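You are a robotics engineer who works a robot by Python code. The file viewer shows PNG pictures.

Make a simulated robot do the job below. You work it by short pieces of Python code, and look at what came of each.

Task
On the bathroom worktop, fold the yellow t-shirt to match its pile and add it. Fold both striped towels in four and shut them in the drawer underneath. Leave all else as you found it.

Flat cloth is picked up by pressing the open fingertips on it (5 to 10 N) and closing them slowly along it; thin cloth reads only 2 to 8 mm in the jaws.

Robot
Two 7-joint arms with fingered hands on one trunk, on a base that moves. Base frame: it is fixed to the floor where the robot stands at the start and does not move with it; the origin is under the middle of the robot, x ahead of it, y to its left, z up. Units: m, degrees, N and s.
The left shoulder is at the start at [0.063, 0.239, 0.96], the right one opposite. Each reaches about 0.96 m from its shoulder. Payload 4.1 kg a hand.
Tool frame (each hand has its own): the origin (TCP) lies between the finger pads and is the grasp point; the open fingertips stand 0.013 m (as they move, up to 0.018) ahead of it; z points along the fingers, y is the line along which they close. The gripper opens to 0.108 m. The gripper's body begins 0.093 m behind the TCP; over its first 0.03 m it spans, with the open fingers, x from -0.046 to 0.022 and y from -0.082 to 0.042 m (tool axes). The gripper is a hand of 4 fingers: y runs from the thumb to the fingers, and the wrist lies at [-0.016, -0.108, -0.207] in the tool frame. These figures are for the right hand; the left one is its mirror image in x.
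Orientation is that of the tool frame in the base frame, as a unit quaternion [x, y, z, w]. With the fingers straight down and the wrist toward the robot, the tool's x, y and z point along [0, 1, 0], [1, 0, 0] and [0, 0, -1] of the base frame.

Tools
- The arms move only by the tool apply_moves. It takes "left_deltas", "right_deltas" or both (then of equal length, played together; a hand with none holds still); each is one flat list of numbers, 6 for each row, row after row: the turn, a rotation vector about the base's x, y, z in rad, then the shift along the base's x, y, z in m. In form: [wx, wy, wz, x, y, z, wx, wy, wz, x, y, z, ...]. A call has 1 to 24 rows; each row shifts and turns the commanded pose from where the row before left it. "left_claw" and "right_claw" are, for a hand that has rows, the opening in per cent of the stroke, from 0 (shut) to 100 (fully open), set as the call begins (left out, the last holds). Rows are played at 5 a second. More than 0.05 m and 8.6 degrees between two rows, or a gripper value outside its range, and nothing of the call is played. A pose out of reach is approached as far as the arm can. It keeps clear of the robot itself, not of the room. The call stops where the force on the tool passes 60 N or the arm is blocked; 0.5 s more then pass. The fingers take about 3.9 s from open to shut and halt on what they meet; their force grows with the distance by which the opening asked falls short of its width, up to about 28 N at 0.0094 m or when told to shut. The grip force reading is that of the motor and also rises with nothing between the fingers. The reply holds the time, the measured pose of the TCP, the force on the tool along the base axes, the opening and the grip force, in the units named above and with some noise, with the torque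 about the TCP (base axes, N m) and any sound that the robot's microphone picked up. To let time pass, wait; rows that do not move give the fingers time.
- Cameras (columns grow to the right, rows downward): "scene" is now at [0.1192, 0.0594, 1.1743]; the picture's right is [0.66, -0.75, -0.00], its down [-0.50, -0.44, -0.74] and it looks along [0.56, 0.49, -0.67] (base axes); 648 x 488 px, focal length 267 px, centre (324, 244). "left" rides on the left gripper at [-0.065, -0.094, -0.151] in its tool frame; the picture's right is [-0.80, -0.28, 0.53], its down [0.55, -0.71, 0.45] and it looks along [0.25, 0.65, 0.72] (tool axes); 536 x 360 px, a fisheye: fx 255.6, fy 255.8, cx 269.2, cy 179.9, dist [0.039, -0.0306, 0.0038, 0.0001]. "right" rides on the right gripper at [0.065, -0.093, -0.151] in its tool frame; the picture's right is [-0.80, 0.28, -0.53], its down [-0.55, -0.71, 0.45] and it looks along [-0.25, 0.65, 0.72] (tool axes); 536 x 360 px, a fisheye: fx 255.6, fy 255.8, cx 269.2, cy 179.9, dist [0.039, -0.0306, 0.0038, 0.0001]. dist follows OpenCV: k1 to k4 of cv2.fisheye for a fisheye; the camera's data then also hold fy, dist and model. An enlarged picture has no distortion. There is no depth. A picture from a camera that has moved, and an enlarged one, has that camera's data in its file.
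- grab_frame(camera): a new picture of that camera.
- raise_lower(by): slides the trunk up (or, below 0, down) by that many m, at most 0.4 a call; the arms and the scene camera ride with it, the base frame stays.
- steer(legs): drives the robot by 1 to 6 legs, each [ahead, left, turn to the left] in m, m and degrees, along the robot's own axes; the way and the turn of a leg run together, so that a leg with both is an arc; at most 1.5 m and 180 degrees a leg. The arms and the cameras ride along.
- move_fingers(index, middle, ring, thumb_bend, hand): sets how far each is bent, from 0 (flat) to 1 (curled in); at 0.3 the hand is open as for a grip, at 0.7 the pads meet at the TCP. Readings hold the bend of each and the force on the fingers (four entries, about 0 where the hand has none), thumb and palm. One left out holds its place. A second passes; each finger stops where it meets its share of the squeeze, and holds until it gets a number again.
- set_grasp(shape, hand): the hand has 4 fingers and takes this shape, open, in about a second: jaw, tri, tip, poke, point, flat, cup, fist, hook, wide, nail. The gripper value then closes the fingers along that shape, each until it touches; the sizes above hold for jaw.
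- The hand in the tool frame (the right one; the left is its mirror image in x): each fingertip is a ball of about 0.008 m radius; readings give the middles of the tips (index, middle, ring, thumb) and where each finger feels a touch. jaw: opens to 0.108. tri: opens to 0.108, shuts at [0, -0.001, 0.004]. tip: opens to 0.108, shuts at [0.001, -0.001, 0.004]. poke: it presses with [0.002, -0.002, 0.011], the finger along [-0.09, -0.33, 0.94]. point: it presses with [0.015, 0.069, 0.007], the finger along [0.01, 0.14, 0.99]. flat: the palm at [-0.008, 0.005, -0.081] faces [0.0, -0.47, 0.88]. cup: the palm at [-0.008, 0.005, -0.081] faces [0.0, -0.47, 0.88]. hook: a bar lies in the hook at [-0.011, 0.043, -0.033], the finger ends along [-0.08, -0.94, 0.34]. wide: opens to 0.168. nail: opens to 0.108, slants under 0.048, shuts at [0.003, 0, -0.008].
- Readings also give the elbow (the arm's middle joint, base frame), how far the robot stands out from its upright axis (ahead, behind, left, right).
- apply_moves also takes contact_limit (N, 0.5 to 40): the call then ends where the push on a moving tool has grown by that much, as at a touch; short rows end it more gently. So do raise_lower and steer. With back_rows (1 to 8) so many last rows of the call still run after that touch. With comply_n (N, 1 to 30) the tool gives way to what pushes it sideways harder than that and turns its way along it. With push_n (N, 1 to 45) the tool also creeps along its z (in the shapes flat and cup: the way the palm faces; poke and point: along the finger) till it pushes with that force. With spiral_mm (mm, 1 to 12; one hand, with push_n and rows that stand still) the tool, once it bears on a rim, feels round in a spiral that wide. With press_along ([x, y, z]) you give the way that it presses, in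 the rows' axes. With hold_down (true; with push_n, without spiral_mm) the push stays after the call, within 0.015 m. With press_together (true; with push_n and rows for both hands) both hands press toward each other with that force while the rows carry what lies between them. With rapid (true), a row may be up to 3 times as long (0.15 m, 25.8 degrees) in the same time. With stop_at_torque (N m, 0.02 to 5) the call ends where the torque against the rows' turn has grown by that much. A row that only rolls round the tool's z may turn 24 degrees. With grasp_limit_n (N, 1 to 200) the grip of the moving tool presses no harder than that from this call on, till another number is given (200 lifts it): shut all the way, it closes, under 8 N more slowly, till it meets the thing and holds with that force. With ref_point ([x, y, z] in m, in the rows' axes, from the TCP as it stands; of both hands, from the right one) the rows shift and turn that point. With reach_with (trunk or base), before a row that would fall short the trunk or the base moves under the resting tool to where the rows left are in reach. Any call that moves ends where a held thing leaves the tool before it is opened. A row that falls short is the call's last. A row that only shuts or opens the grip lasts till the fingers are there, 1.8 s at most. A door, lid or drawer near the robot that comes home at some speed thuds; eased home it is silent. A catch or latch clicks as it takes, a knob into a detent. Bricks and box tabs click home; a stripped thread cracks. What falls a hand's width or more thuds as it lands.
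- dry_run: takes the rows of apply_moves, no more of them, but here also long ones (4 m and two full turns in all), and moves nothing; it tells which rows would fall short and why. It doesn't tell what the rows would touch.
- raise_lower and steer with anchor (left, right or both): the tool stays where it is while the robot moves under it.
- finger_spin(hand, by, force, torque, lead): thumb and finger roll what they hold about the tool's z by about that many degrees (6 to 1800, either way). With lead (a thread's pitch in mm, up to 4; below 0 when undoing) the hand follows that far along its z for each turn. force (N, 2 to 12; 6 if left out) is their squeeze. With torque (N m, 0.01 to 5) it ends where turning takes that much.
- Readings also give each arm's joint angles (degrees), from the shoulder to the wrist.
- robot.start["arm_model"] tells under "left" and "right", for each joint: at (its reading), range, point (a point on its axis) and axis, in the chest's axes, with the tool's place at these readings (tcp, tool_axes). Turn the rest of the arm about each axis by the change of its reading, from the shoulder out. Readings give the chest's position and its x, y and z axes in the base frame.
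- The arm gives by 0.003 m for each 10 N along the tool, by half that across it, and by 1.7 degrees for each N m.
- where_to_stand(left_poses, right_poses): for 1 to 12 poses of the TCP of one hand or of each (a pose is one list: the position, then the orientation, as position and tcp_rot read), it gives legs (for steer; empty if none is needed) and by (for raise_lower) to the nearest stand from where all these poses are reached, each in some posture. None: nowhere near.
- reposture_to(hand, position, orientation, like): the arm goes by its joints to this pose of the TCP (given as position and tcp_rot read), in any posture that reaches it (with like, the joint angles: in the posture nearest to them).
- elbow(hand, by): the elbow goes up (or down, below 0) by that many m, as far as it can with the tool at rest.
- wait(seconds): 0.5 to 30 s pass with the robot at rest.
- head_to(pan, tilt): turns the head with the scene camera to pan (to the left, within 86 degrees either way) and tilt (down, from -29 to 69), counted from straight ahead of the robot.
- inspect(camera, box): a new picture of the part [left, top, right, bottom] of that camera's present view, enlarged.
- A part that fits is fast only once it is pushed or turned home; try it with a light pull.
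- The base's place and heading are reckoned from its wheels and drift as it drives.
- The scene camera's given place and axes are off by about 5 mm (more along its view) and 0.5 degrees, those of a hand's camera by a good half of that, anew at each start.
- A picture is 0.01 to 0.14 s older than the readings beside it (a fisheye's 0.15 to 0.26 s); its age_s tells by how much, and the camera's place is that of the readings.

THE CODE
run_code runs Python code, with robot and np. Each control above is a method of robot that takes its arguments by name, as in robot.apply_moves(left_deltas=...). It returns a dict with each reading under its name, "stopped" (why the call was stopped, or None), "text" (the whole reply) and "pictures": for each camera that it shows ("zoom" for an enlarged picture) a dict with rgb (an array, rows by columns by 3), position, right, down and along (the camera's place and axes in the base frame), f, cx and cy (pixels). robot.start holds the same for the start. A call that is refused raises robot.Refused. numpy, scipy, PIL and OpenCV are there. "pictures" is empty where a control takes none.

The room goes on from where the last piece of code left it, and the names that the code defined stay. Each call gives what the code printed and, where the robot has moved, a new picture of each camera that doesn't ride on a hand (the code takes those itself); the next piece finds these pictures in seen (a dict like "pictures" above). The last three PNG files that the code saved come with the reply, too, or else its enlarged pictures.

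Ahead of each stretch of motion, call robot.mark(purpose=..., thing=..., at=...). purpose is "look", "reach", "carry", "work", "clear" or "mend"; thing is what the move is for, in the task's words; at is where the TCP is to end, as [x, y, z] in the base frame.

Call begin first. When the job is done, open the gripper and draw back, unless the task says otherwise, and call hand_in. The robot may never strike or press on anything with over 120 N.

Request:
begin()

```text
The code runs in /workdir/runs/start0.
clock: 0.0
left_position: [0.4621, 0.4908, 0.8676]
left_tcp_rot: [0.708, 0.706, 0.0, -0.001]
left_contact_force: [0.0, 0.0, 0.0]
left_moment: [0.0, 0.0, 0.0]
left_opening: 0.1076
left_grip_force: 0.0
left_shape: jaw
left_bend: [0.3, 0.3, 0.3, 0.3]
left_finger forces: [0.1, 0.0, 0.0, 0.0, 0.0, 0.1]
left_fingertips: [[-0.009, 0.0609, 0.0034], [0.0107, 0.062, 0.0035], [0.0284, 0.0618, 0.0], [0.0075, -0.0612, 0.002]]
left_joint angles: [-19.1, 87.3, 37.7, 132.8, 79.7, -75.5, 37.4]
left_elbow: [0.05, 0.623, 0.96]
right_position: [0.5997, 0.1085, 0.8336]
right_tcp_rot: [0.707, 0.707, 0.0, 0.0]
right_contact_force: [0.0, 0.0, 0.0]
right_moment: [0.0, 0.0, 0.0]
right_opening: 0.1079
right_grip_force: 0.1
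right_shape: jaw
right_bend: [0.3, 0.3, 0.3, 0.3]
right_finger forces: [0.1, 0.1, 0.1, 0.0, 0.1, 0.0]
right_fingertips: [[0.0091, 0.0612, 0.0042], [-0.01, 0.0622, 0.0038], [-0.0275, 0.0614, 0.0002], [-0.0073, -0.061, 0.0025]]
right_joint angles: [92.6, 24.2, -62.4, 89.2, -122.6, 94.9, -101.2]
right_elbow: [0.474, -0.242, 1.017]
trunk travel left (down, up): [-0.466, 0.474]
robot x, y, heading: [-0.0016, -0.0017, 0.0]
stands out: [0.68, 0.29, 0.7, 0.32]
chest position: [0.0032, 0.0022, 0.959]
chest axes: [[1.0, 0.0, -0.0033], [0.0, 1.0, -0.0023], [0.0033, 0.0023, 1.0]]
head pan, tilt: [41.0, 41.7]
at 0 s; pictures: scene
```

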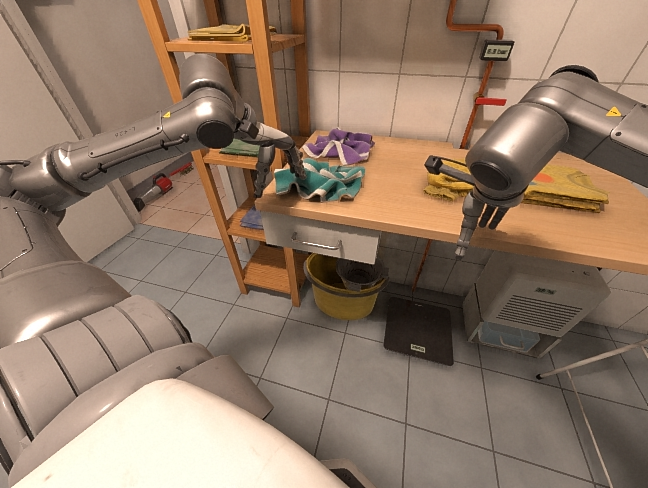

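```python
import numpy as np, json
from PIL import Image
print(robot.start.keys())
for k,v in robot.start.items():
    if k not in('pictures','text'): print(k, v)
p=robot.start['pictures']['scene']
print({k:v for k,v in p.items() if k!='rgb'})
a=robot.inspect(camera='scene',box=[240,100,420,260])
Image.fromarray(a['pictures']['zoom']['rgb']).save('a.png')
print(a['text'])
b=robot.inspect(camera='scene',box=[400,110,648,270])
Image.fromarray(b['pictures']['zoom']['rgb']).save('b.png')
c=robot.inspect(camera='scene',box=[140,0,340,170])
Image.fromarray(c['pictures']['zoom']['rgb']).save('c.png')
```

```text
dict_keys(['stopped', 'text', 'clock', 'left_position', 'left_tcp_rot', 'left_contact_force', 'left_moment', 'left_opening', 'left_grip_force', 'left_shape', 'left_bend', 'left_finger forces', 'left_fingertips', 'left_joint angles', 'left_elbow', 'right_position', 'right_tcp_rot', 'right_contact_force', 'right_moment', 'right_opening', 'right_grip_force', 'right_shape', 'right_bend', 'right_finger forces', 'right_fingertips', 'right_joint angles', 'right_elbow', 'trunk travel left (down, up)', 'robot x, y, heading', 'stands out', 'chest position', 'chest axes', 'head pan, tilt', 'pictures', 'arm_model'])
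stopped None
clock 0.0
left_position [0.4621, 0.4908, 0.8676]
left_tcp_rot [0.708, 0.706, 0.0, -0.001]
left_contact_force [0.0, 0.0, 0.0]
left_moment [0.0, 0.0, 0.0]
left_opening 0.1076
left_grip_force 0.0
left_shape jaw
left_bend [0.3, 0.3, 0.3, 0.3]
left_finger forces [0.1, 0.0, 0.0, 0.0, 0.0, 0.1]
left_fingertips [[-0.009, 0.0609, 0.0034], [0.0107, 0.062, 0.0035], [0.0284, 0.0618, 0.0], [0.0075, -0.0612, 0.002]]
left_joint angles [-19.1, 87.3, 37.7, 132.8, 79.7, -75.5, 37.4]
left_elbow [0.05, 0.623, 0.96]
right_position [0.5997, 0.1085, 0.8336]
right_tcp_rot [0.707, 0.707, 0.0, 0.0]
right_contact_force [0.0, 0.0, 0.0]
right_moment [0.0, 0.0, 0.0]
right_opening 0.1079
right_grip_force 0.1
right_shape jaw
right_bend [0.3, 0.3, 0.3, 0.3]
right_finger forces [0.1, 0.1, 0.1, 0.0, 0.1, 0.0]
right_fingertips [[0.0091, 0.0612, 0.0042], [-0.01, 0.0622, 0.0038], [-0.0275, 0.0614, 0.0002], [-0.0073, -0.061, 0.0025]]
right_joint angles [92.6, 24.2, -62.4, 89.2, -122.6, 94.9, -101.2]
right_elbow [0.474, -0.242, 1.017]
trunk travel left (down, up) [-0.466, 0.474]
robot x, y, heading [-0.0016, -0.0017, 0.0]
stands out [0.68, 0.29, 0.7, 0.32]
chest position [0.0032, 0.0022, 0.959]
chest axes [[1.0, 0.0, -0.0033], [0.0, 1.0, -0.0023], [0.0033, 0.0023, 1.0]]
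head pan, tilt [41.0, 41.7]
arm_model {'left': {'at': [-19.14, 87.31, 37.67, 132.85, 79.73, -75.53, 37.39], 'range': [[-66.0, 170.0], [-23.0, 147.0], [-147.0, 147.0], [2.0, 144.0], [-164.0, 164.0], [-115.0, 115.0], [-172.0, 172.0]], 'point': [[0.0668, 0.1635, 0.0009], [0.0597, 0.2367, 0.0022], [0.0469, 0.3508, -0.0009], [0.0465, 0.6206, 0.0024], [0.1444, 0.5835, 0.0369], [0.347, 0.5022, 0.1205], [0.3803, 0.5023, 0.0768]], 'axis': [[0.001, -0.9547, -0.2977], [0.9458, 0.0976, -0.3099], [0.1114, -0.9934, 0.0271], [0.3363, 0.012, -0.9417], [-0.7614, 0.5919, -0.2644], [-0.4854, -0.7908, -0.3728], [-0.6064, -0.0027, 0.7952]], 'slides': [False, False, False, False, False, False, False], 'tcp': [0.4563, 0.4868, -0.0859], 'tool_axes': [[0.0032, 1.0, 0.0059], [1.0, -0.0033, 0.0057], [0.0057, 0.0059, -1.0]]}, 'right': {'at': [92.57, 24.25, -62.44, 89.16, -122.61, 94.92, -101.24], 'range': [[-66.0, 170.0], [-23.0, 147.0], [-147.0, 147.0], [2.0, 144.0], [-164.0, 164.0], [-115.0, 115.0], [-172.0, 172.0]], 'point': [[0.0668, -0.1679, 0.0001], [0.0885, -0.2348, 0.0218], [0.2023, -0.2468, 0.0312], [0.4707, -0.2439, 0.0591], [0.5127, -0.1445, 0.0817], [0.4848, 0.0875, 0.0856], [0.5181, 0.0877, 0.0419]], 'axis': [[-0.001, -0.956, 0.2933], [0.048, -0.293, -0.9549], [0.9912, -0.1044, 0.0819], [-0.0998, -0.18, 0.9786], [0.1019, 0.9765, 0.19], [-0.7799, 0.197, -0.5941], [0.6065, 0.0035, -0.795]], 'slides': [False, False, False, False, False, False, False], 'tcp': [0.5942, 0.1046, -0.1207], 'tool_axes': [[-0.0005, 1.0, 0.0041], [1.0, 0.0005, 0.0059], [0.0059, 0.0041, -1.0]]}}
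{'position': array([0.1192, 0.0594, 1.1743]), 'right': array([ 6.558e-01, -7.549e-01, -4.000e-04]), 'down': array([-0.5043, -0.4376, -0.7444]), 'along': array([ 0.5618,  0.4884, -0.6677]), 'f': 266.9, 'cx': 324.0, 'cy': 244.0, 'age_s': 0.031}
3.05 times; it has an f, cx and cy of its own
at 0 s; pictures: a.png, b.png, c.png
```

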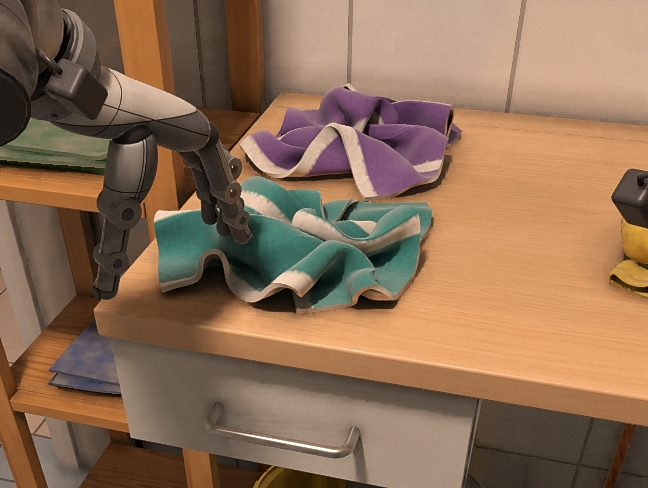

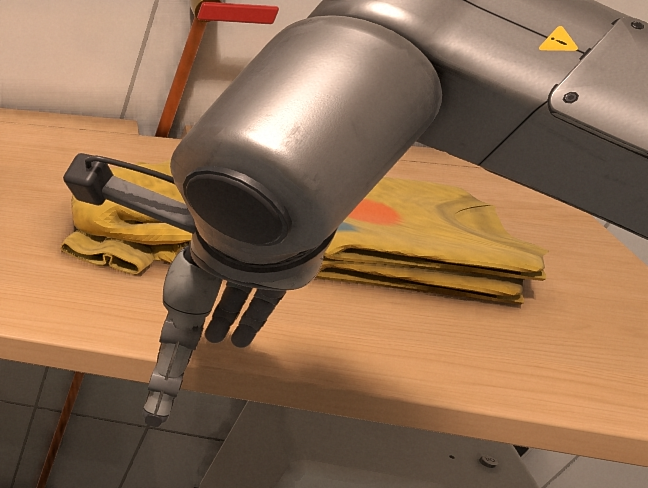

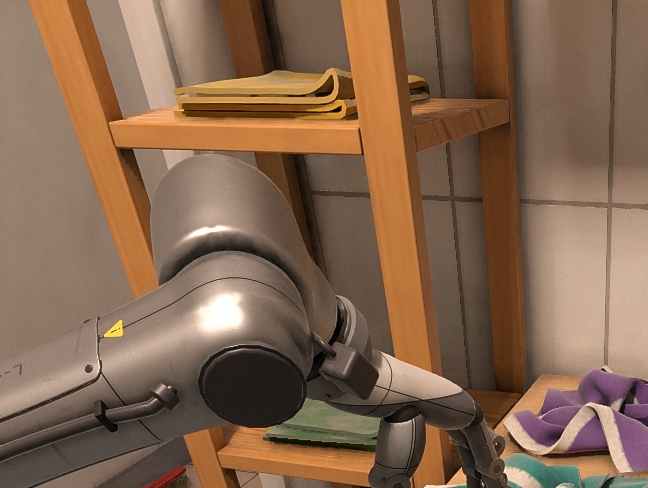

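```python
def sv(r,name,key=None):
    ps=r['pictures']
    k=key or list(ps.keys())[0]
    Image.fromarray(ps[k]['rgb']).save(name)
    return ps[k]
L0=sv(robot.grab_frame(camera='left'),'a.png')
R0=sv(robot.grab_frame(camera='right'),'b.png')
print({k:v for k,v in R0.items() if k!='rgb'})
print({k:v for k,v in L0.items() if k!='rgb'})
```

```text
{'position': array([0.5064, 0.1731, 0.9851]), 'right': array([ 0.2831, -0.7982,  0.5317]), 'down': array([-0.7053, -0.549 , -0.4486]), 'along': array([ 0.65  , -0.2479, -0.7184]), 'f': 255.6, 'cx': 269.2, 'cy': 179.9, 'fy': 255.8, 'dist': array([ 0.039 , -0.0306,  0.0038,  0.0001]), 'model': 'fisheye', 'age_s': 0.179}
{'position': array([0.3681, 0.4261, 1.0186]), 'right': array([-0.2853, -0.7955, -0.5346]), 'down': array([-0.7039,  0.5525, -0.4464]), 'along': array([ 0.6505,  0.249 , -0.7176]), 'f': 255.6, 'cx': 269.2, 'cy': 179.9, 'fy': 255.8, 'dist': array([ 0.039 , -0.0306,  0.0038,  0.0001]), 'model': 'fisheye', 'age_s': 0.181}
at 0 s; pictures: a.png, b.png
```

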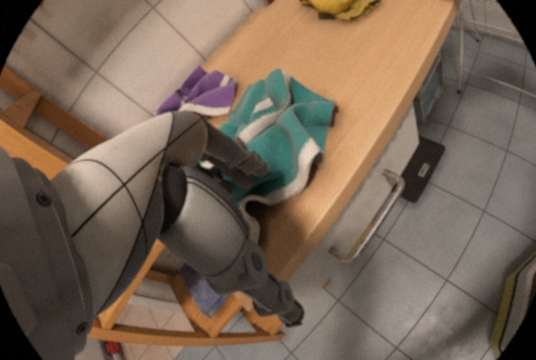

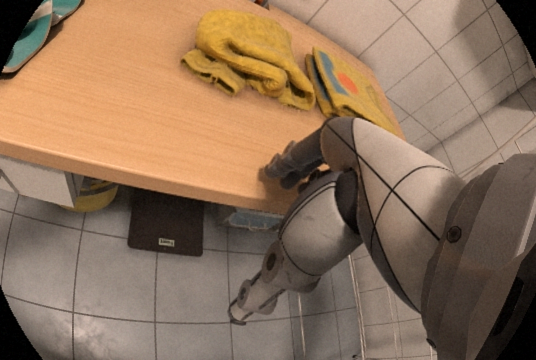

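```python
Z1=sv(robot.inspect(camera='right',box=[170,0,330,120]),'a.png')
Z2=sv(robot.inspect(camera='right',box=[285,30,425,150]),'b.png')
Z3=sv(robot.inspect(camera='left',box=[140,50,360,250]),'c.png')
print({k:v for k,v in Z1.items() if k!='rgb'})
```

```text
{'position': array([0.5064, 0.1731, 0.9851]), 'right': array([ 0.2831, -0.7982,  0.5317]), 'down': array([-0.7053, -0.549 , -0.4486]), 'along': array([ 0.65  , -0.2479, -0.7184]), 'f': 688.4, 'cx': 337.1, 'cy': 655.7, 'age_s': 0.179}
at 0 s; pictures: a.png, b.png, c.png
```

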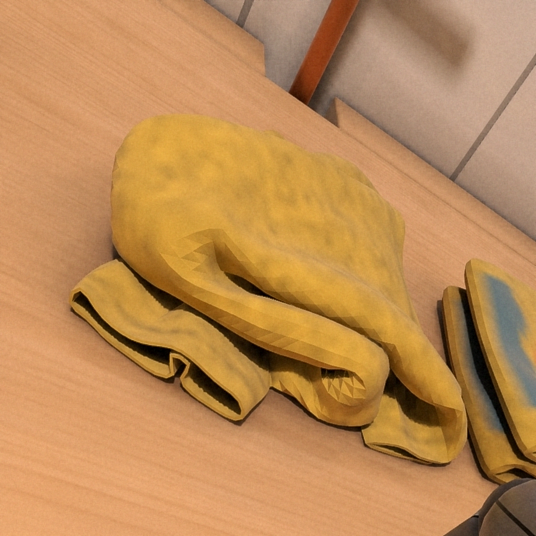

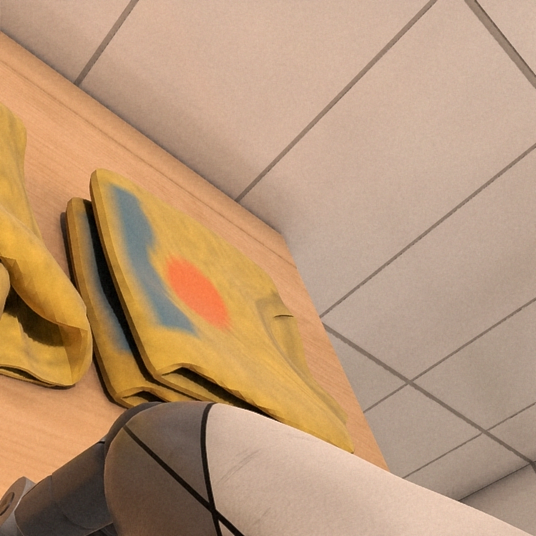

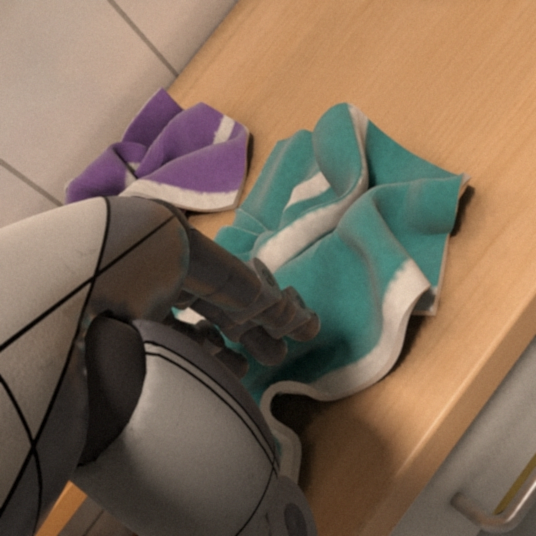

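```python
import cv2
from scipy.spatial.transform import Rotation as Rot
def ray(p,u,v):
    if p.get('model')=='fisheye':
        K=np.array([[p['f'],0,p['cx']],[0,p['fy'],p['cy']],[0,0,1.]])
        xy=cv2.fisheye.undistortPoints(np.array([[[u,v]]],float),K,np.array(p['dist'],float))[0,0]
    else:
        xy=[(u-p['cx'])/p['f'],(v-p['cy'])/p['f']]
    d=xy[0]*np.array(p['right'])+xy[1]*np.array(p['down'])+np.array(p['along'])
    return np.array(p['position']),d/np.linalg.norm(d)
def hit(p,u,v,z):
    o,d=ray(p,u,v); return o+d*(z-o[2])/d[2]
def proj(p,P):
    P=np.atleast_2d(np.array(P,float))-np.array(p['position'])
    c=np.stack([P@np.array(p['right']),P@np.array(p['down']),P@np.array(p['along'])],1)
    if p.get('model')=='fisheye':
        r=np.hypot(c[:,0],c[:,1]); th=np.arctan2(r,c[:,2]); k=p['dist']
        td=th*(1+k[0]*th**2+k[1]*th**4+k[2]*th**6+k[3]*th**8)
        s=td/np.maximum(r,1e-9)
        return np.stack([p['f']*c[:,0]*s+p['cx'],p['fy']*c[:,1]*s+p['cy']],1)
    zc=np.where(c[:,2]>1e-3,c[:,2],1e-3)
    return np.stack([p['f']*c[:,0]/zc+p['cx'],p['f']*c[:,1]/zc+p['cy']],1)
def tri(*obs):
    A=np.zeros((3,3));b=np.zeros(3);rs=[]
    for p,u,v in obs:
        o,d=ray(p,u,v);M=np.eye(3)-np.outer(d,d);A+=M;b+=M@o;rs.append((o,M))
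    X=np.linalg.solve(A,b)
    return X.round(4),[round(float(np.linalg.norm(M@(X-o))),4) for o,M in rs]
S0=robot.start['pictures']['scene']
Sa=a['pictures']['zoom'];Sb=b['pictures']['zoom']
print('teal corner',tri((Sa,298,313),(Z3,437,313)), tri((Sa,397,298),(Z3,468,178)))
print('purple corner',tri((Sa,368,199),(Z3,237,209)))
print('sleeve',tri((Sb,63,248),(Z1,70,305)), tri((Sb,137,275),(Z1,240,420)))
print('pile',tri((Sb,546,252),(Z2,353,451)))
print('sun',tri((Sb,370,213),(Z2,198,290)))
print('notch',tri((Sb,138,121),(Z1,264,42)))
```

```text
teal corner (array([0.5402, 0.436 , 0.8043]), [0.0025, 0.0025]) (array([0.6035, 0.3826, 0.8094]), [0.0032, 0.0032])
purple corner (array([0.7519, 0.5262, 0.7975]), [0.0036, 0.0036])
sleeve (array([0.6751, 0.2375, 0.8546]), [0.0004, 0.0004]) (array([0.7245, 0.1845, 0.8238]), [0.0029, 0.0029])
pile (array([ 0.925 , -0.0811,  0.8471]), [0.0141, 0.0141])
sun (array([0.9712, 0.045 , 0.8304]), [0.0056, 0.0056])
notch (array([1.323 , 0.386 , 0.7399]), [0.0005, 0.0005])
at 0 s; pictures: none, as the robot has not moved
```

```python
def ortho(p,z,x0,x1,y0,y1,res=0.002,grid=0.1,name=None):
    # picture: up = +x, left = +y
    xs=np.arange(x1,x0,-res); ys=np.arange(y1,y0,-res)
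    X,Y=np.meshgrid(xs,ys,indexing='ij')
    P=np.stack([X.ravel(),Y.ravel(),np.full(X.size,z)],1)
    uv=proj(p,P).astype(np.float32)
    im=cv2.remap(np.ascontiguousarray(p['rgb']),uv[:,0].reshape(X.shape),uv[:,1].reshape(X.shape),cv2.INTER_CUBIC)
    if grid:
        ov=im.copy()
        for gx in np.arange(np.ceil(x0/grid)*grid,x1,grid):
            r=int(round((x1-gx)/res)); cv2.line(ov,(0,r),(im.shape[1],r),(0,0,255),1)
        for gy in np.arange(np.ceil(y0/grid)*grid,y1,grid):
            c=int(round((y1-gy)/res)); cv2.line(ov,(c,0),(c,im.shape[0]),(0,0,255),1)
        im=cv2.addWeighted(ov,0.3,im,0.7,0)
        for gx in np.arange(np.ceil(x0/grid)*grid,x1,grid):
            r=int(round((x1-gx)/res)); cv2.putText(im,'%.2f'%gx,(2,r-2),0,0.35,(255,255,255),1)
        for gy in np.arange(np.ceil(y0/grid)*grid,y1,grid):
            c=int(round((y1-gy)/res)); cv2.putText(im,'%.2f'%gy,(c+2,10),0,0.35,(255,255,255),1)
    if name: Image.fromarray(im).save(name)
    return im
ortho(S0,0.78,0.3,1.4,-0.6,0.9,name='a.png');
ortho(R0,0.78,0.3,1.4,-0.6,0.9,name='b.png');
ortho(L0,0.78,0.3,1.4,-0.6,0.9,name='c.png');
```

```text
at 0 s; pictures: a.png, b.png, c.png
```

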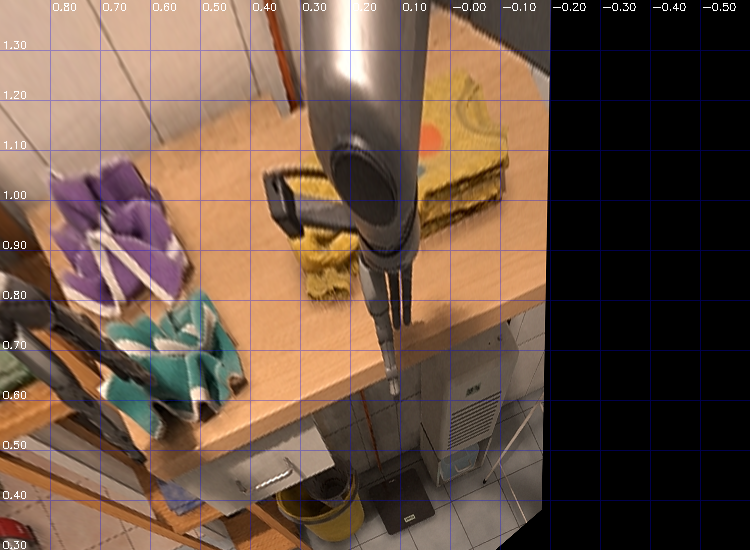

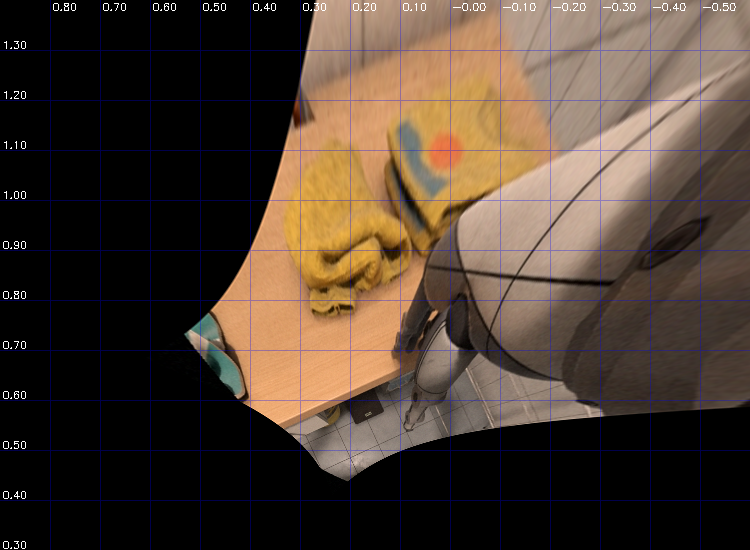

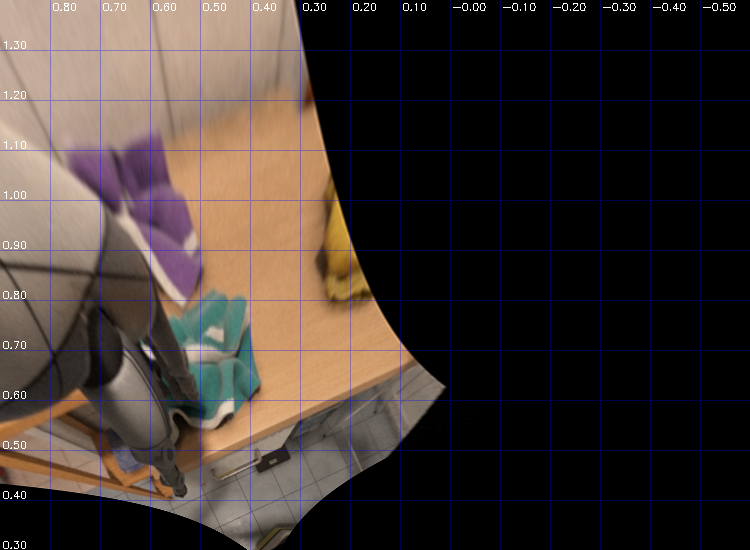

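```python
for z in (0.80,):
    A=ortho(S0,z,0.35,1.25,-0.25,0.8,res=0.0015,name='a.png');B=ortho(R0,z,0.35,1.25,-0.25,0.8,res=0.0015,name='b.png');C=ortho(L0,z,0.35,1.25,-0.25,0.8,res=0.0015,name='c.png')
```

```text
at 0 s; pictures: a.png, b.png, c.png
```

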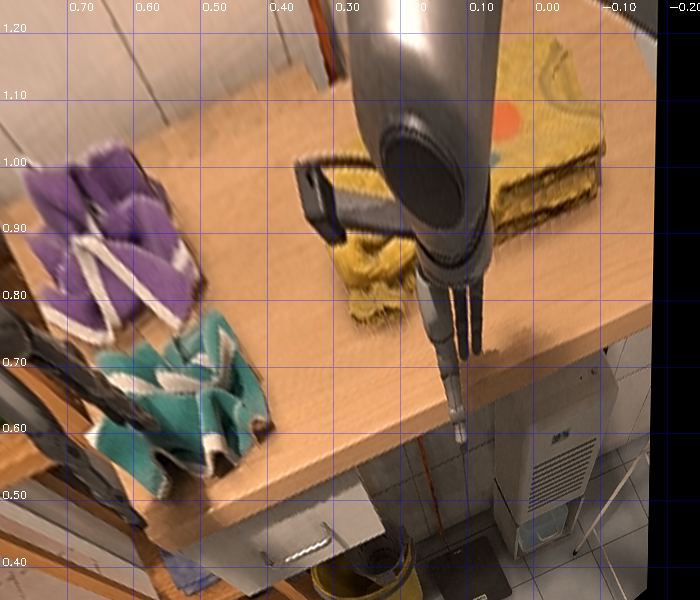

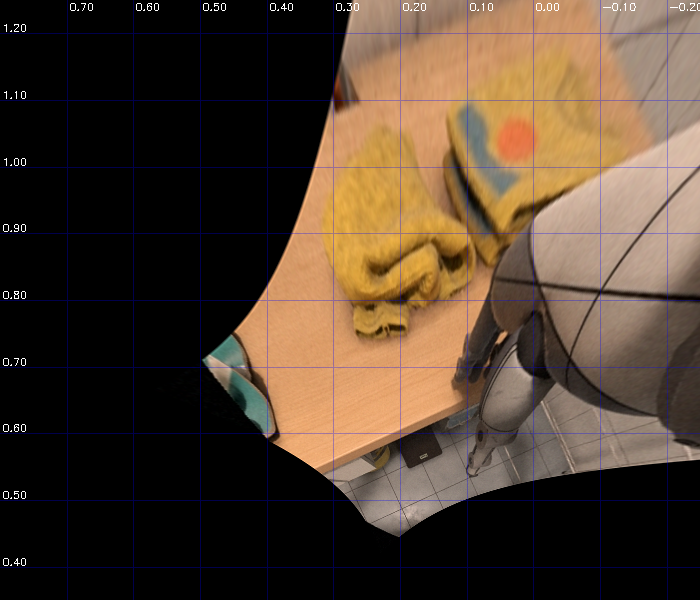

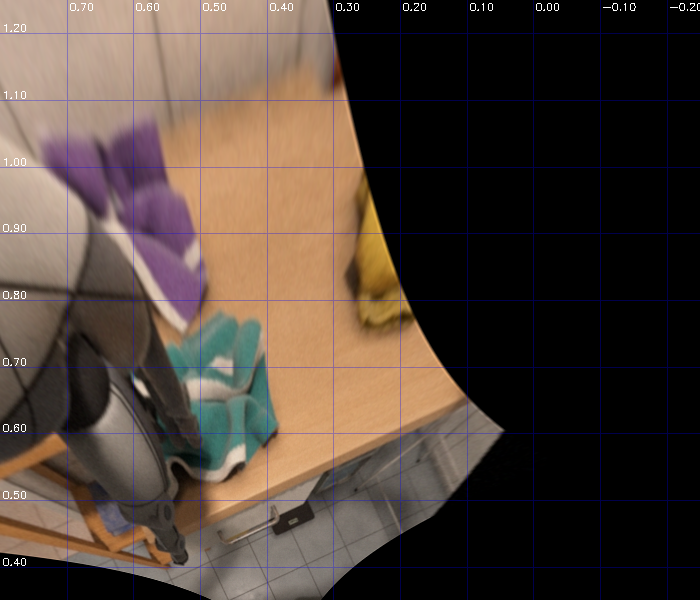

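```python
th=np.radians(25)
def uvw(P): 
    P=np.array(P); return np.array([P[0]*np.cos(th)+P[1]*np.sin(th),-P[0]*np.sin(th)+P[1]*np.cos(th),P[2]]).round(3)
for n,(u,v) in dict(rackfoot=(540,376),scale_fl=(385,346),scale_fr=(453,365),bucket=(345,318),shelf_leg=(296,306),shelf_leg2=(243,294),dehum=(540,357),dehum2=(468,338),base=(370,485),rack2=(612,485)).items():
    P=hit(S0,u,v,0); print(n,P.round(3),uvw(P))
for n,(u,v) in dict(fl=(95,313),f1=(300,353),f2=(648,403),rl=(280,93),r2=(648,128)).items():
    P=hit(Sa,u,v,0.8); print(n,P.round(3),uvw(P))
for n,(u,v) in dict(f1=(0,337),f2=(648,441),r1=(0,123),r2=(607,231)).items():
    P=hit(Sb,u,v,0.8); print(n,P.round(3),uvw(P))
ortho(S0,0.0,-0.2,1.5,-0.8,1.2,res=0.003,name='a.png');
ortho(R0,0.0,-0.4,1.5,-1.2,0.8,res=0.003,name='b.png');
ortho(L0,0.0,-0.4,1.5,-0.8,1.2,res=0.003,name='c.png');
```

```text
rackfoot [ 1.075 -0.325  0.   ] [ 0.837 -0.749  0.   ]
scale_fl [ 0.759  0.243 -0.   ] [ 0.791 -0.101 -0.   ]
scale_fr [ 0.879 -0.028  0.   ] [ 0.784 -0.397  0.   ]
bucket [0.755 0.473 0.   ] [0.884 0.109 0.   ]
shelf_leg [0.644 0.71  0.   ] [0.884 0.371 0.   ]
shelf_leg2 [0.51  0.984 0.   ] [0.878 0.677 0.   ]
dehum [ 1.169 -0.308  0.   ] [ 0.929 -0.773  0.   ]
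dehum2 [ 1.051 -0.033  0.   ] [ 0.939 -0.474  0.   ]
base [0.312 0.027 0.   ] [ 0.294 -0.107  0.   ]
rack2 [ 0.832 -0.573  0.   ] [ 0.512 -0.871  0.   ]
fl [0.438 0.569 0.8  ] [0.637 0.331 0.8  ]
f1 [0.507 0.403 0.8  ] [0.63  0.151 0.8  ]
f2 [0.626 0.172 0.8  ] [ 0.64  -0.109  0.8  ]
rl [0.925 0.804 0.8  ] [1.178 0.338 0.8  ]
r2 [1.125 0.39  0.8  ] [ 1.185 -0.122  0.8  ]
f1 [0.595 0.244 0.8  ] [ 0.642 -0.03   0.8  ]
f2 [ 0.797 -0.179  0.8  ] [ 0.647 -0.499  0.8  ]
r1 [1.024 0.482 0.8  ] [1.132 0.004 0.8  ]
r2 [ 1.183 -0.154  0.8  ] [ 1.007 -0.639  0.8  ]
at 0 s; pictures: a.png, b.png, c.png
```

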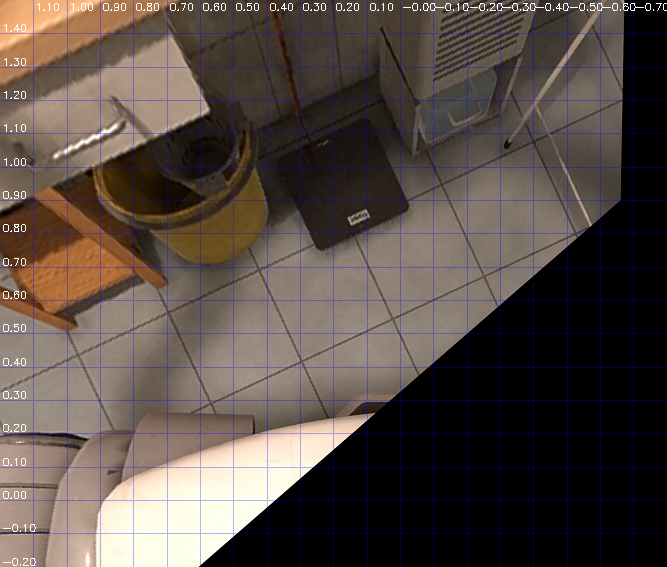

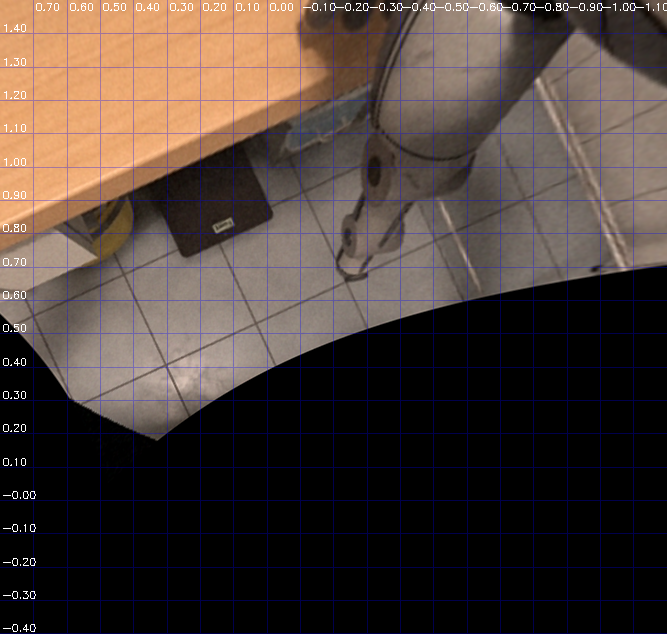

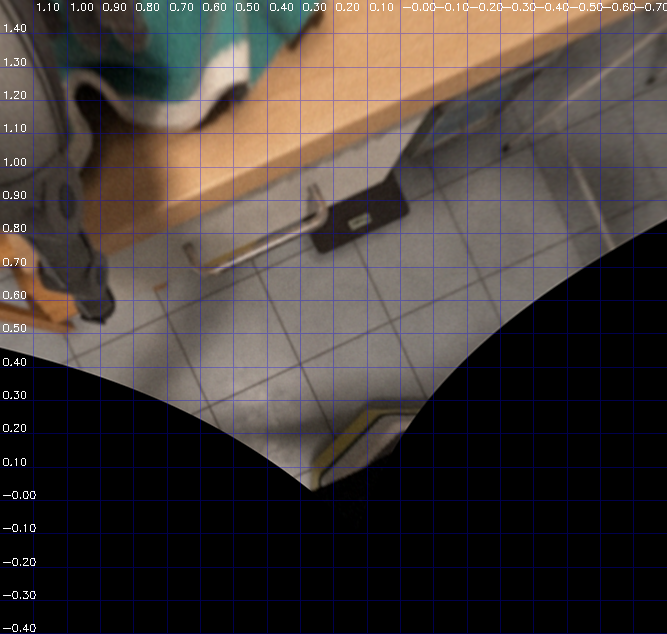

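```python
AM=robot.start['arm_model']
def fk(h,q,full=False):
    m=AM[h]; R=np.eye(3); t=np.zeros(3); pts=[];axs=[]
    for i in range(7):
        a=np.array(m['axis'][i]);a/=np.linalg.norm(a);p=np.array(m['point'][i])
        pts.append(R@p+t);axs.append(R@a)
        Ri=Rot.from_rotvec(a*np.radians(q[i]-m['at'][i])).as_matrix()
        t=t+R@(p-Ri@p); R=R@Ri
    P=R@np.array(m['tcp'])+t; Rt=R@np.array(m['tool_axes']).T
    return (P,Rt,np.array(pts),np.array(axs)) if full else (P,Rt)
from scipy.optimize import least_squares
def ik(h,P,Rt,q0,w=0.002):
    rg=np.array(AM[h]['range']); q0=np.clip(np.array(q0,float),rg[:,0]+1.1,rg[:,1]-1.1)
    def f(q):
        p,r=fk(h,q); return np.r_[(p-P)*10,Rot.from_matrix(r@Rt.T).as_rotvec()*2,np.radians(q-q0)*w*10]
    s=least_squares(f,q0,bounds=(rg[:,0]+1,rg[:,1]-1),max_nfev=60)
    p,r=fk(h,s.x); return s.x,np.linalg.norm(p-P),np.degrees(Rot.from_matrix(r@Rt.T).magnitude())
RD=np.array([[0,1,0],[1,0,0],[0,0,-1.]]).T
def Rz(d): return Rot.from_euler('z',d,degrees=True).as_matrix()
for h in('left','right'):
    print(h,fk(h,[0,0,0,90,0,0,0],True))
    for yaw in(-90,-45,0,45,90):
        s=1 if h=='left' else -1
        q,e,er=ik(h,np.array([0.55,0.2*s,-0.42]),Rz(yaw)@RD,[30,30,0,80,0,0,0]); print(yaw,q.round(),round(e,3),round(er,1),fk(h,q,True)[2][3].round(2))
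```

```text
left (array([ 0.66026642,  0.2869804 , -0.44947358]), array([[ 6.83067103e-05,  5.99311179e-01,  8.00541148e-01],
       [ 1.00001978e+00, -1.98235929e-03,  1.36733550e-03],
       [ 2.34228105e-03,  8.00540793e-01, -5.99332380e-01]]), array([[ 0.0668    ,  0.1635    ,  0.0009    ],
       [ 0.06682639,  0.23705477,  0.00108621],
       [ 0.06719716,  0.23732532, -0.11377044],
       [ 0.0995765 ,  0.23792682, -0.38164038],
       [ 0.20529937,  0.23799593, -0.41284519],
       [ 0.42979011,  0.30317789, -0.4120512 ],
       [ 0.48473146,  0.30312071, -0.41186363]]), array([[ 9.99960812e-04, -9.54662588e-01, -2.97688334e-01],
       [ 9.99994523e-01, -1.00857208e-05,  3.30975678e-03],
       [-3.30178153e-03, -2.26361462e-03,  9.99991987e-01],
       [-1.03079802e-04, -9.99997484e-01, -2.24101756e-03],
       [-9.99994956e-01,  8.07352112e-05, -3.17506631e-03],
       [-1.50823221e-04, -9.99997364e-01, -2.29123926e-03],
       [-9.99995004e-01,  1.26900285e-04, -3.15856682e-03]]))
-90 [ 64.  61. -99.  86. -43.  36.  92.] 0.0 0.0 [ 0.35  0.5  -0.04]
-45 [ 19.  45. -36. 118.  44. -63.   7.] 0.0 0.0 [ 0.21  0.49 -0.25]
0 [  7.   1. -13. 116.  -6. -87.  14.] 0.0 0.0 [ 0.15  0.24 -0.38]
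45 [ 11. -22.  -2. 103. -48. -86.  41.] 0.0 0.0 [ 0.16  0.09 -0.34]
90 [  22.  -22.    3.   86.  -60. -107.   84.] 0.0 0.0 [ 0.22  0.09 -0.32]
right (array([ 0.66046823, -0.28944768, -0.45068918]), array([[-3.71696951e-05,  5.99069711e-01,  8.00726622e-01],
       [ 1.00000590e+00, -1.79011836e-03,  1.40088117e-03],
       [ 2.29367766e-03,  8.00716765e-01, -5.99071394e-01]]), array([[ 6.68000000e-02, -1.67900000e-01,  1.00000000e-04],
       [ 6.68758408e-02, -2.41502552e-01, -1.20435870e-04],
       [ 6.72548774e-02, -2.41237741e-01, -1.14935880e-01],
       [ 9.97236254e-02, -2.40583052e-01, -3.82836481e-01],
       [ 2.05466472e-01, -2.40546385e-01, -4.14038548e-01],
       [ 4.29903336e-01, -3.05702117e-01, -4.13371643e-01],
       [ 4.84844969e-01, -3.05735426e-01, -4.13182393e-01]]), array([[-1.00001906e-03, -9.56018217e-01,  2.93305589e-01],
       [-9.99994483e-01,  3.97041184e-05, -3.32153912e-03],
       [ 3.36113364e-03,  2.41325357e-03, -9.99991439e-01],
       [-6.07743783e-05, -9.99997043e-01, -2.43105062e-03],
       [ 9.99994203e-01, -6.34307172e-05,  3.40443438e-03],
       [-3.58186431e-05, -9.99997292e-01, -2.32712370e-03],
       [ 9.99993967e-01, -3.35513919e-05,  3.47358294e-03]]))
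-90 [  22.  -22.    2.   86.  -60. -107.   85.] 0.0 0.0 [ 0.22 -0.09 -0.32]
-45 [ 11. -22.  -3. 103. -48. -86.  41.] 0.0 0.0 [ 0.16 -0.09 -0.34]
0 [  7.   1. -13. 116.  -7. -87.  14.] 0.0 0.0 [ 0.15 -0.24 -0.38]
45 [ 19.  45. -36. 118.  44. -64.   7.] 0.0 0.0 [ 0.21 -0.49 -0.26]
90 [  67.   60. -103.   87.  -40.   34.   91.] 0.0 0.0 [ 0.36 -0.5  -0.04]
at 0 s; pictures: none, as the robot has not moved
```

```python
ST=dict(robot.start)
def upd(r):
    for k,v in r.items():
        if k not in('pictures',): ST[k]=v
    return r
def pose(h): return np.array(ST[h+'_position'],float),Rot.from_quat(ST[h+'_tcp_rot']).as_matrix()
def brief(r=None):
    r=r or ST
    print('t',r.get('clock'),'stopped',r.get('stopped'))
    for h in('left','right'):
        if h+'_position' in r:
            print(' ',h,uvw(r[h+'_position']),'F',r[h+'_contact_force'],'open',r[h+'_opening'],'grip',r[h+'_grip_force'],'q',np.round(r[h+'_joint angles']).astype(int).tolist(),'el',uvw(r[h+'_elbow']))
robot.mark(purpose='look',thing='yellow t-shirt and its pile',at=[0.40,-0.33,1.1])
r=upd(robot.raise_lower(by=0.30)); brief()
q,e,er=ik('right',np.array([0.40,-0.36,-0.18]),Rz(15)@RD,[0,50,0,120,50,-70,20]);print(q.round(),e,er)
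r=upd(robot.reposture_to(hand='right',position=[0.40,-0.36,1.08],orientation=Rot.from_matrix(Rz(15)@RD).as_quat().tolist(),like=q.tolist())); brief()
print(r['text'])
```

```text
t 4.1 stopped None
  left [0.627 0.25  1.167] F [-0.1, 1.0, 0.1] open 0.1076 grip 0.0 q [-19, 87, 38, 133, 80, -76, 37] el [0.309 0.543 1.258]
  right [ 0.59  -0.155  1.133] F [-1.6, 1.2, -0.6] open 0.1079 grip 0.0 q [93, 24, -63, 89, -122, 95, -101] el [ 0.327 -0.42   1.318]
[-65. 104.  55. 143.  74. -43.  42.] 0.02310035165757275 6.778435212806313
t 9.0 stopped None
  left [0.626 0.249 1.168] F [-0.3, 0.1, 1.3] open 0.1076 grip 0.2 q [-19, 87, 37, 132, 80, -76, 37] el [0.309 0.543 1.26 ]
  right [ 0.211 -0.495  1.08 ] F [0.3, 0.7, -0.7] open 0.1079 grip 0.0 q [1, 138, -40, 143, -15, -8, 128] el [-0.135 -0.502  1.53 ]
clock: 9.0
left_position: [0.4623, 0.4907, 1.1681]
left_tcp_rot: [0.708, 0.706, -0.001, -0.001]
left_contact_force: [-0.3, 0.1, 1.3]
left_moment: [0.02, 0.07, 0.03]
left_opening: 0.1076
left_grip_force: 0.2
left_shape: jaw
left_bend: [0.3, 0.3, 0.3, 0.3]
left_finger forces: [0.0, 0.1, 0.1, 0.1, 0.1, 0.1]
left_fingertips: [[-0.009, 0.0609, 0.0034], [0.0107, 0.062, 0.0035], [0.0284, 0.0618, 0.0], [0.0075, -0.0612, 0.002]]
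left_joint angles: [-18.9, 87.3, 37.2, 132.5, 79.8, -75.5, 37.1]
left_elbow: [0.05, 0.623, 1.26]
right_position: [0.4005, -0.3599, 1.0801]
right_tcp_rot: [0.608, 0.794, 0.001, 0.0]
right_contact_force: [0.3, 0.7, -0.7]
right_moment: [-0.02, 0.07, 0.07]
right_opening: 0.1079
right_grip_force: 0.0
right_shape: jaw
right_bend: [0.3, 0.3, 0.3, 0.3]
right_finger forces: [0.0, 0.0, 0.1, 0.0, 0.0, 0.0]
right_fingertips: [[0.0091, 0.0612, 0.0042], [-0.01, 0.0622, 0.0038], [-0.0275, 0.0614, 0.0002], [-0.0073, -0.061, 0.0025]]
right_joint angles: [1.4, 137.7, -40.2, 142.7, -14.9, -8.3, 127.6]
right_elbow: [0.09, -0.512, 1.53]
trunk travel left (down, up): [-0.766, 0.174]
robot x, y, heading: [-0.0016, -0.0017, 0.0]
stands out: [0.54, 0.29, 0.69, 0.59]
chest position: [0.0022, 0.0006, 1.2592]
chest axes: [[1.0, 0.0, -0.0017], [0.0, 1.0, -0.0005], [0.0017, 0.0005, 1.0]]
head pan, tilt: [41.0, 41.7]
at 9 s; pictures: scene
```

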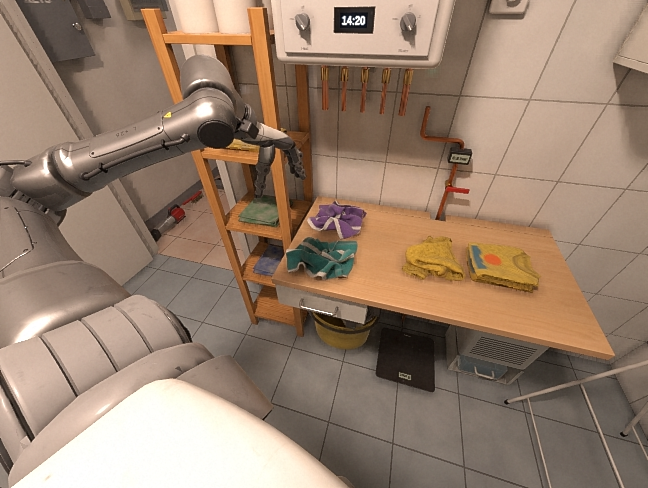

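```python
S1=seen['scene']
S1a=sv(robot.inspect(camera='scene',box=[395,205,555,325]),'a.png')
S1b=sv(robot.inspect(camera='scene',box=[265,185,405,325]),'b.png')
def tb(u,v,z): return np.array([u*np.cos(th)-v*np.sin(th),u*np.sin(th)+v*np.cos(th),z])
def orthoT(p,z,u0,u1,v0,v1,res=0.001,grid=0.05,name=None,marks=()):
    us=np.arange(u1,u0,-res); vs=np.arange(v1,v0,-res)
    U,V=np.meshgrid(us,vs,indexing='ij')
    P=np.stack([(U*np.cos(th)-V*np.sin(th)).ravel(),(U*np.sin(th)+V*np.cos(th)).ravel(),np.full(U.size,z)],1)
    uv=proj(p,P).astype(np.float32)
    im=cv2.remap(np.ascontiguousarray(p['rgb']),uv[:,0].reshape(U.shape),uv[:,1].reshape(U.shape),cv2.INTER_CUBIC)
    if grid:
        ov=im.copy()
        gu=np.arange(np.ceil(u0/grid-1e-6)*grid,u1,grid); gv=np.arange(np.ceil(v0/grid-1e-6)*grid,v1,grid)
        for g in gu:
            r=int(round((u1-g)/res)); cv2.line(ov,(0,r),(im.shape[1],r),(0,0,255),1)
        for g in gv:
            c=int(round((v1-g)/res)); cv2.line(ov,(c,0),(c,im.shape[0]),(0,0,255),1)
        im=cv2.addWeighted(ov,0.22,im,0.78,0)
        for g in gu:
            r=int(round((u1-g)/res)); cv2.putText(im,'%.2f'%g,(2,r-2),0,0.38,(255,255,255),1)
        for g in gv:
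            c=int(round((v1-g)/res)); cv2.putText(im,'%.2f'%g,(c+2,11),0,0.38,(255,255,255),1)
    for m in marks:
        cv2.circle(im,(int((v1-m[1])/res),int((u1-m[0])/res)),4,(255,0,0),-1)
    if name: Image.fromarray(im).save(name)
    return im
orthoT(S1,0.8,0.55,1.3,-0.8,0.45,res=0.0015,grid=0.1,name='c.png');
```

```text
at 9 s; pictures: a.png, b.png, c.png
```

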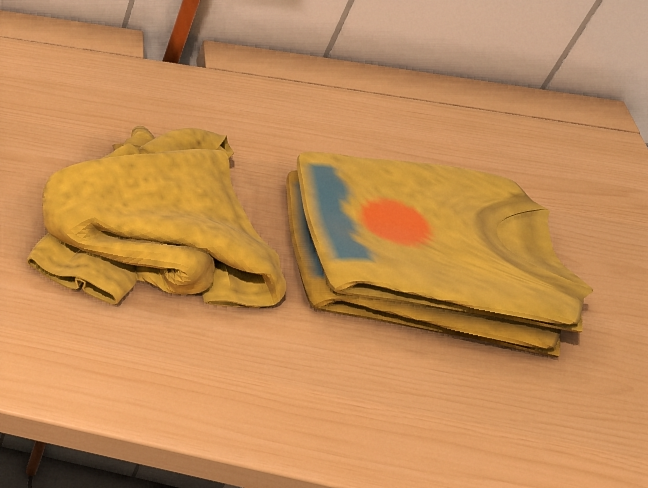

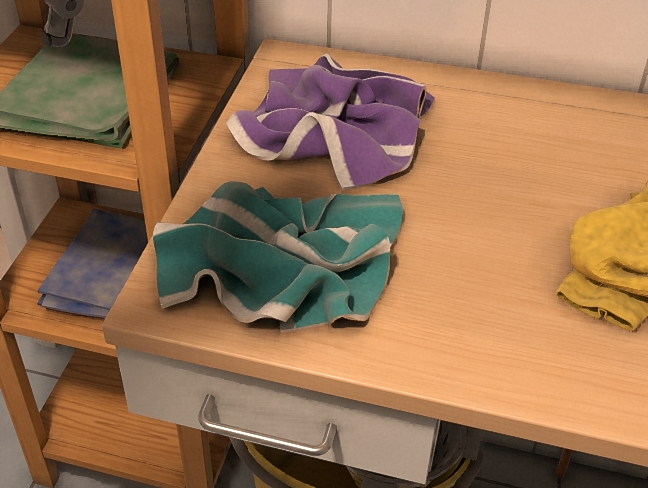

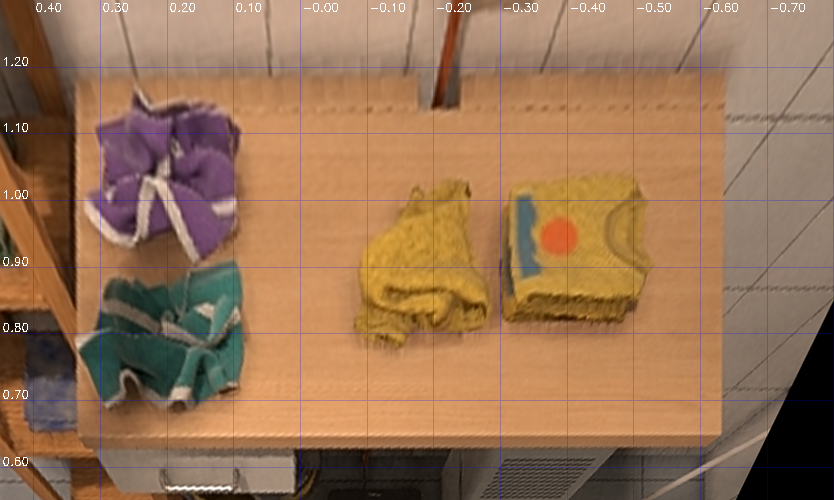

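```python
def T(*o):
    X,e=tri(*o); return uvw(X),e
print('front-left top corner',T((Sa,95,313),(S1b,103,328)))
print('rear-left corner',T((Sa,280,93),(S1b,264,39)))
print('handle L',T((Sa,217,407),(S1b,210,397)),'R',T((Sa,355,430),(S1b,332,426)))
print('drawer bl',T((Sa,131,437),(S1b,129,412)),'tr',T((Sa,476,399),(S1b,436,421)))
print('sun',T((Sb,370,213),(S1a,396,222)), T((Z2,198,290),(S1a,396,222)))
print('pile corner top',T((Sb,547,251),(S1a,591,291)),'bottom',T((Sb,522,306),(S1a,559,357)))
print('pile corner far left',T((Z2,96,170),(S1a,301,154)))
print('notch',T((Sb,138,121),(S1a,143,30)),T((Z1,264,42),(S1a,143,30)))
print('valve',T((S0,505,102),(S1,470,191)),'gauge',T((S0,497,50),(S1,460,158)))
for n,(u,v) in dict(pipe1=(325,108),pipe5=(404,114),boilL=(284,65),boilR=(438,68)).items():
    o,d=ray(S1,u,v); n_=tb(1,0,0)
    for uu in (1.15,1.0,0.9):
        print(n,uvw(o+d*(uu-o@n_)/(d@n_)),end=' ')
    print()
S1c=sv(robot.inspect(camera='scene',box=[250,0,550,220]),'a.png')
S1d=sv(robot.inspect(camera='scene',box=[392,222,482,292]),'b.png')
S1e=sv(robot.inspect(camera='scene',box=[458,228,548,298]),'c.png')
```

```text
front-left top corner (array([0.646, 0.334, 0.795]), [0.0018, 0.0018])
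rear-left corner (array([1.175, 0.335, 0.801]), [0.0021, 0.0021])
handle L (array([0.663, 0.238, 0.7  ]), [0.0022, 0.0022]) R (array([0.66 , 0.108, 0.704]), [0.0013, 0.0013])
drawer bl (array([0.659, 0.331, 0.643]), [0.0016, 0.0016]) tr (array([0.644, 0.011, 0.774]), [0.0013, 0.0013])
sun (array([ 0.899, -0.368,  0.837]), [0.0002, 0.0002]) (array([ 0.912, -0.378,  0.822]), [0.0037, 0.0037])
pile corner top (array([ 0.854, -0.498,  0.84 ]), [0.0006, 0.0006]) bottom (array([ 0.81 , -0.481,  0.806]), [0.0002, 0.0002])
pile corner far left (array([ 0.991, -0.313,  0.818]), [0.0028, 0.0028])
notch (array([ 1.181, -0.178,  0.804]), [0.0001, 0.0001]) (array([ 1.212, -0.182,  0.784]), [0.0011, 0.0011])
valve (array([ 1.126, -0.278,  0.957]), [0.003, 0.003]) gauge (array([ 1.109, -0.203,  1.083]), [0.002, 0.002])
pipe1 [1.15  0.29  1.196] pipe1 [1.    0.248 1.237] pipe1 [0.9   0.22  1.264] 
pipe5 [1.15  0.008 1.197] pipe5 [1.    0.008 1.238] pipe5 [0.9   0.007 1.265] 
boilL [1.15  0.438 1.322] boilL [1.    0.374 1.345] boilL [0.9   0.331 1.36 ] 
boilR [ 1.15  -0.066  1.334] boilR [ 1.    -0.056  1.354] boilR [ 0.9   -0.049  1.368]
at 9 s; pictures: a.png, b.png, c.png
```

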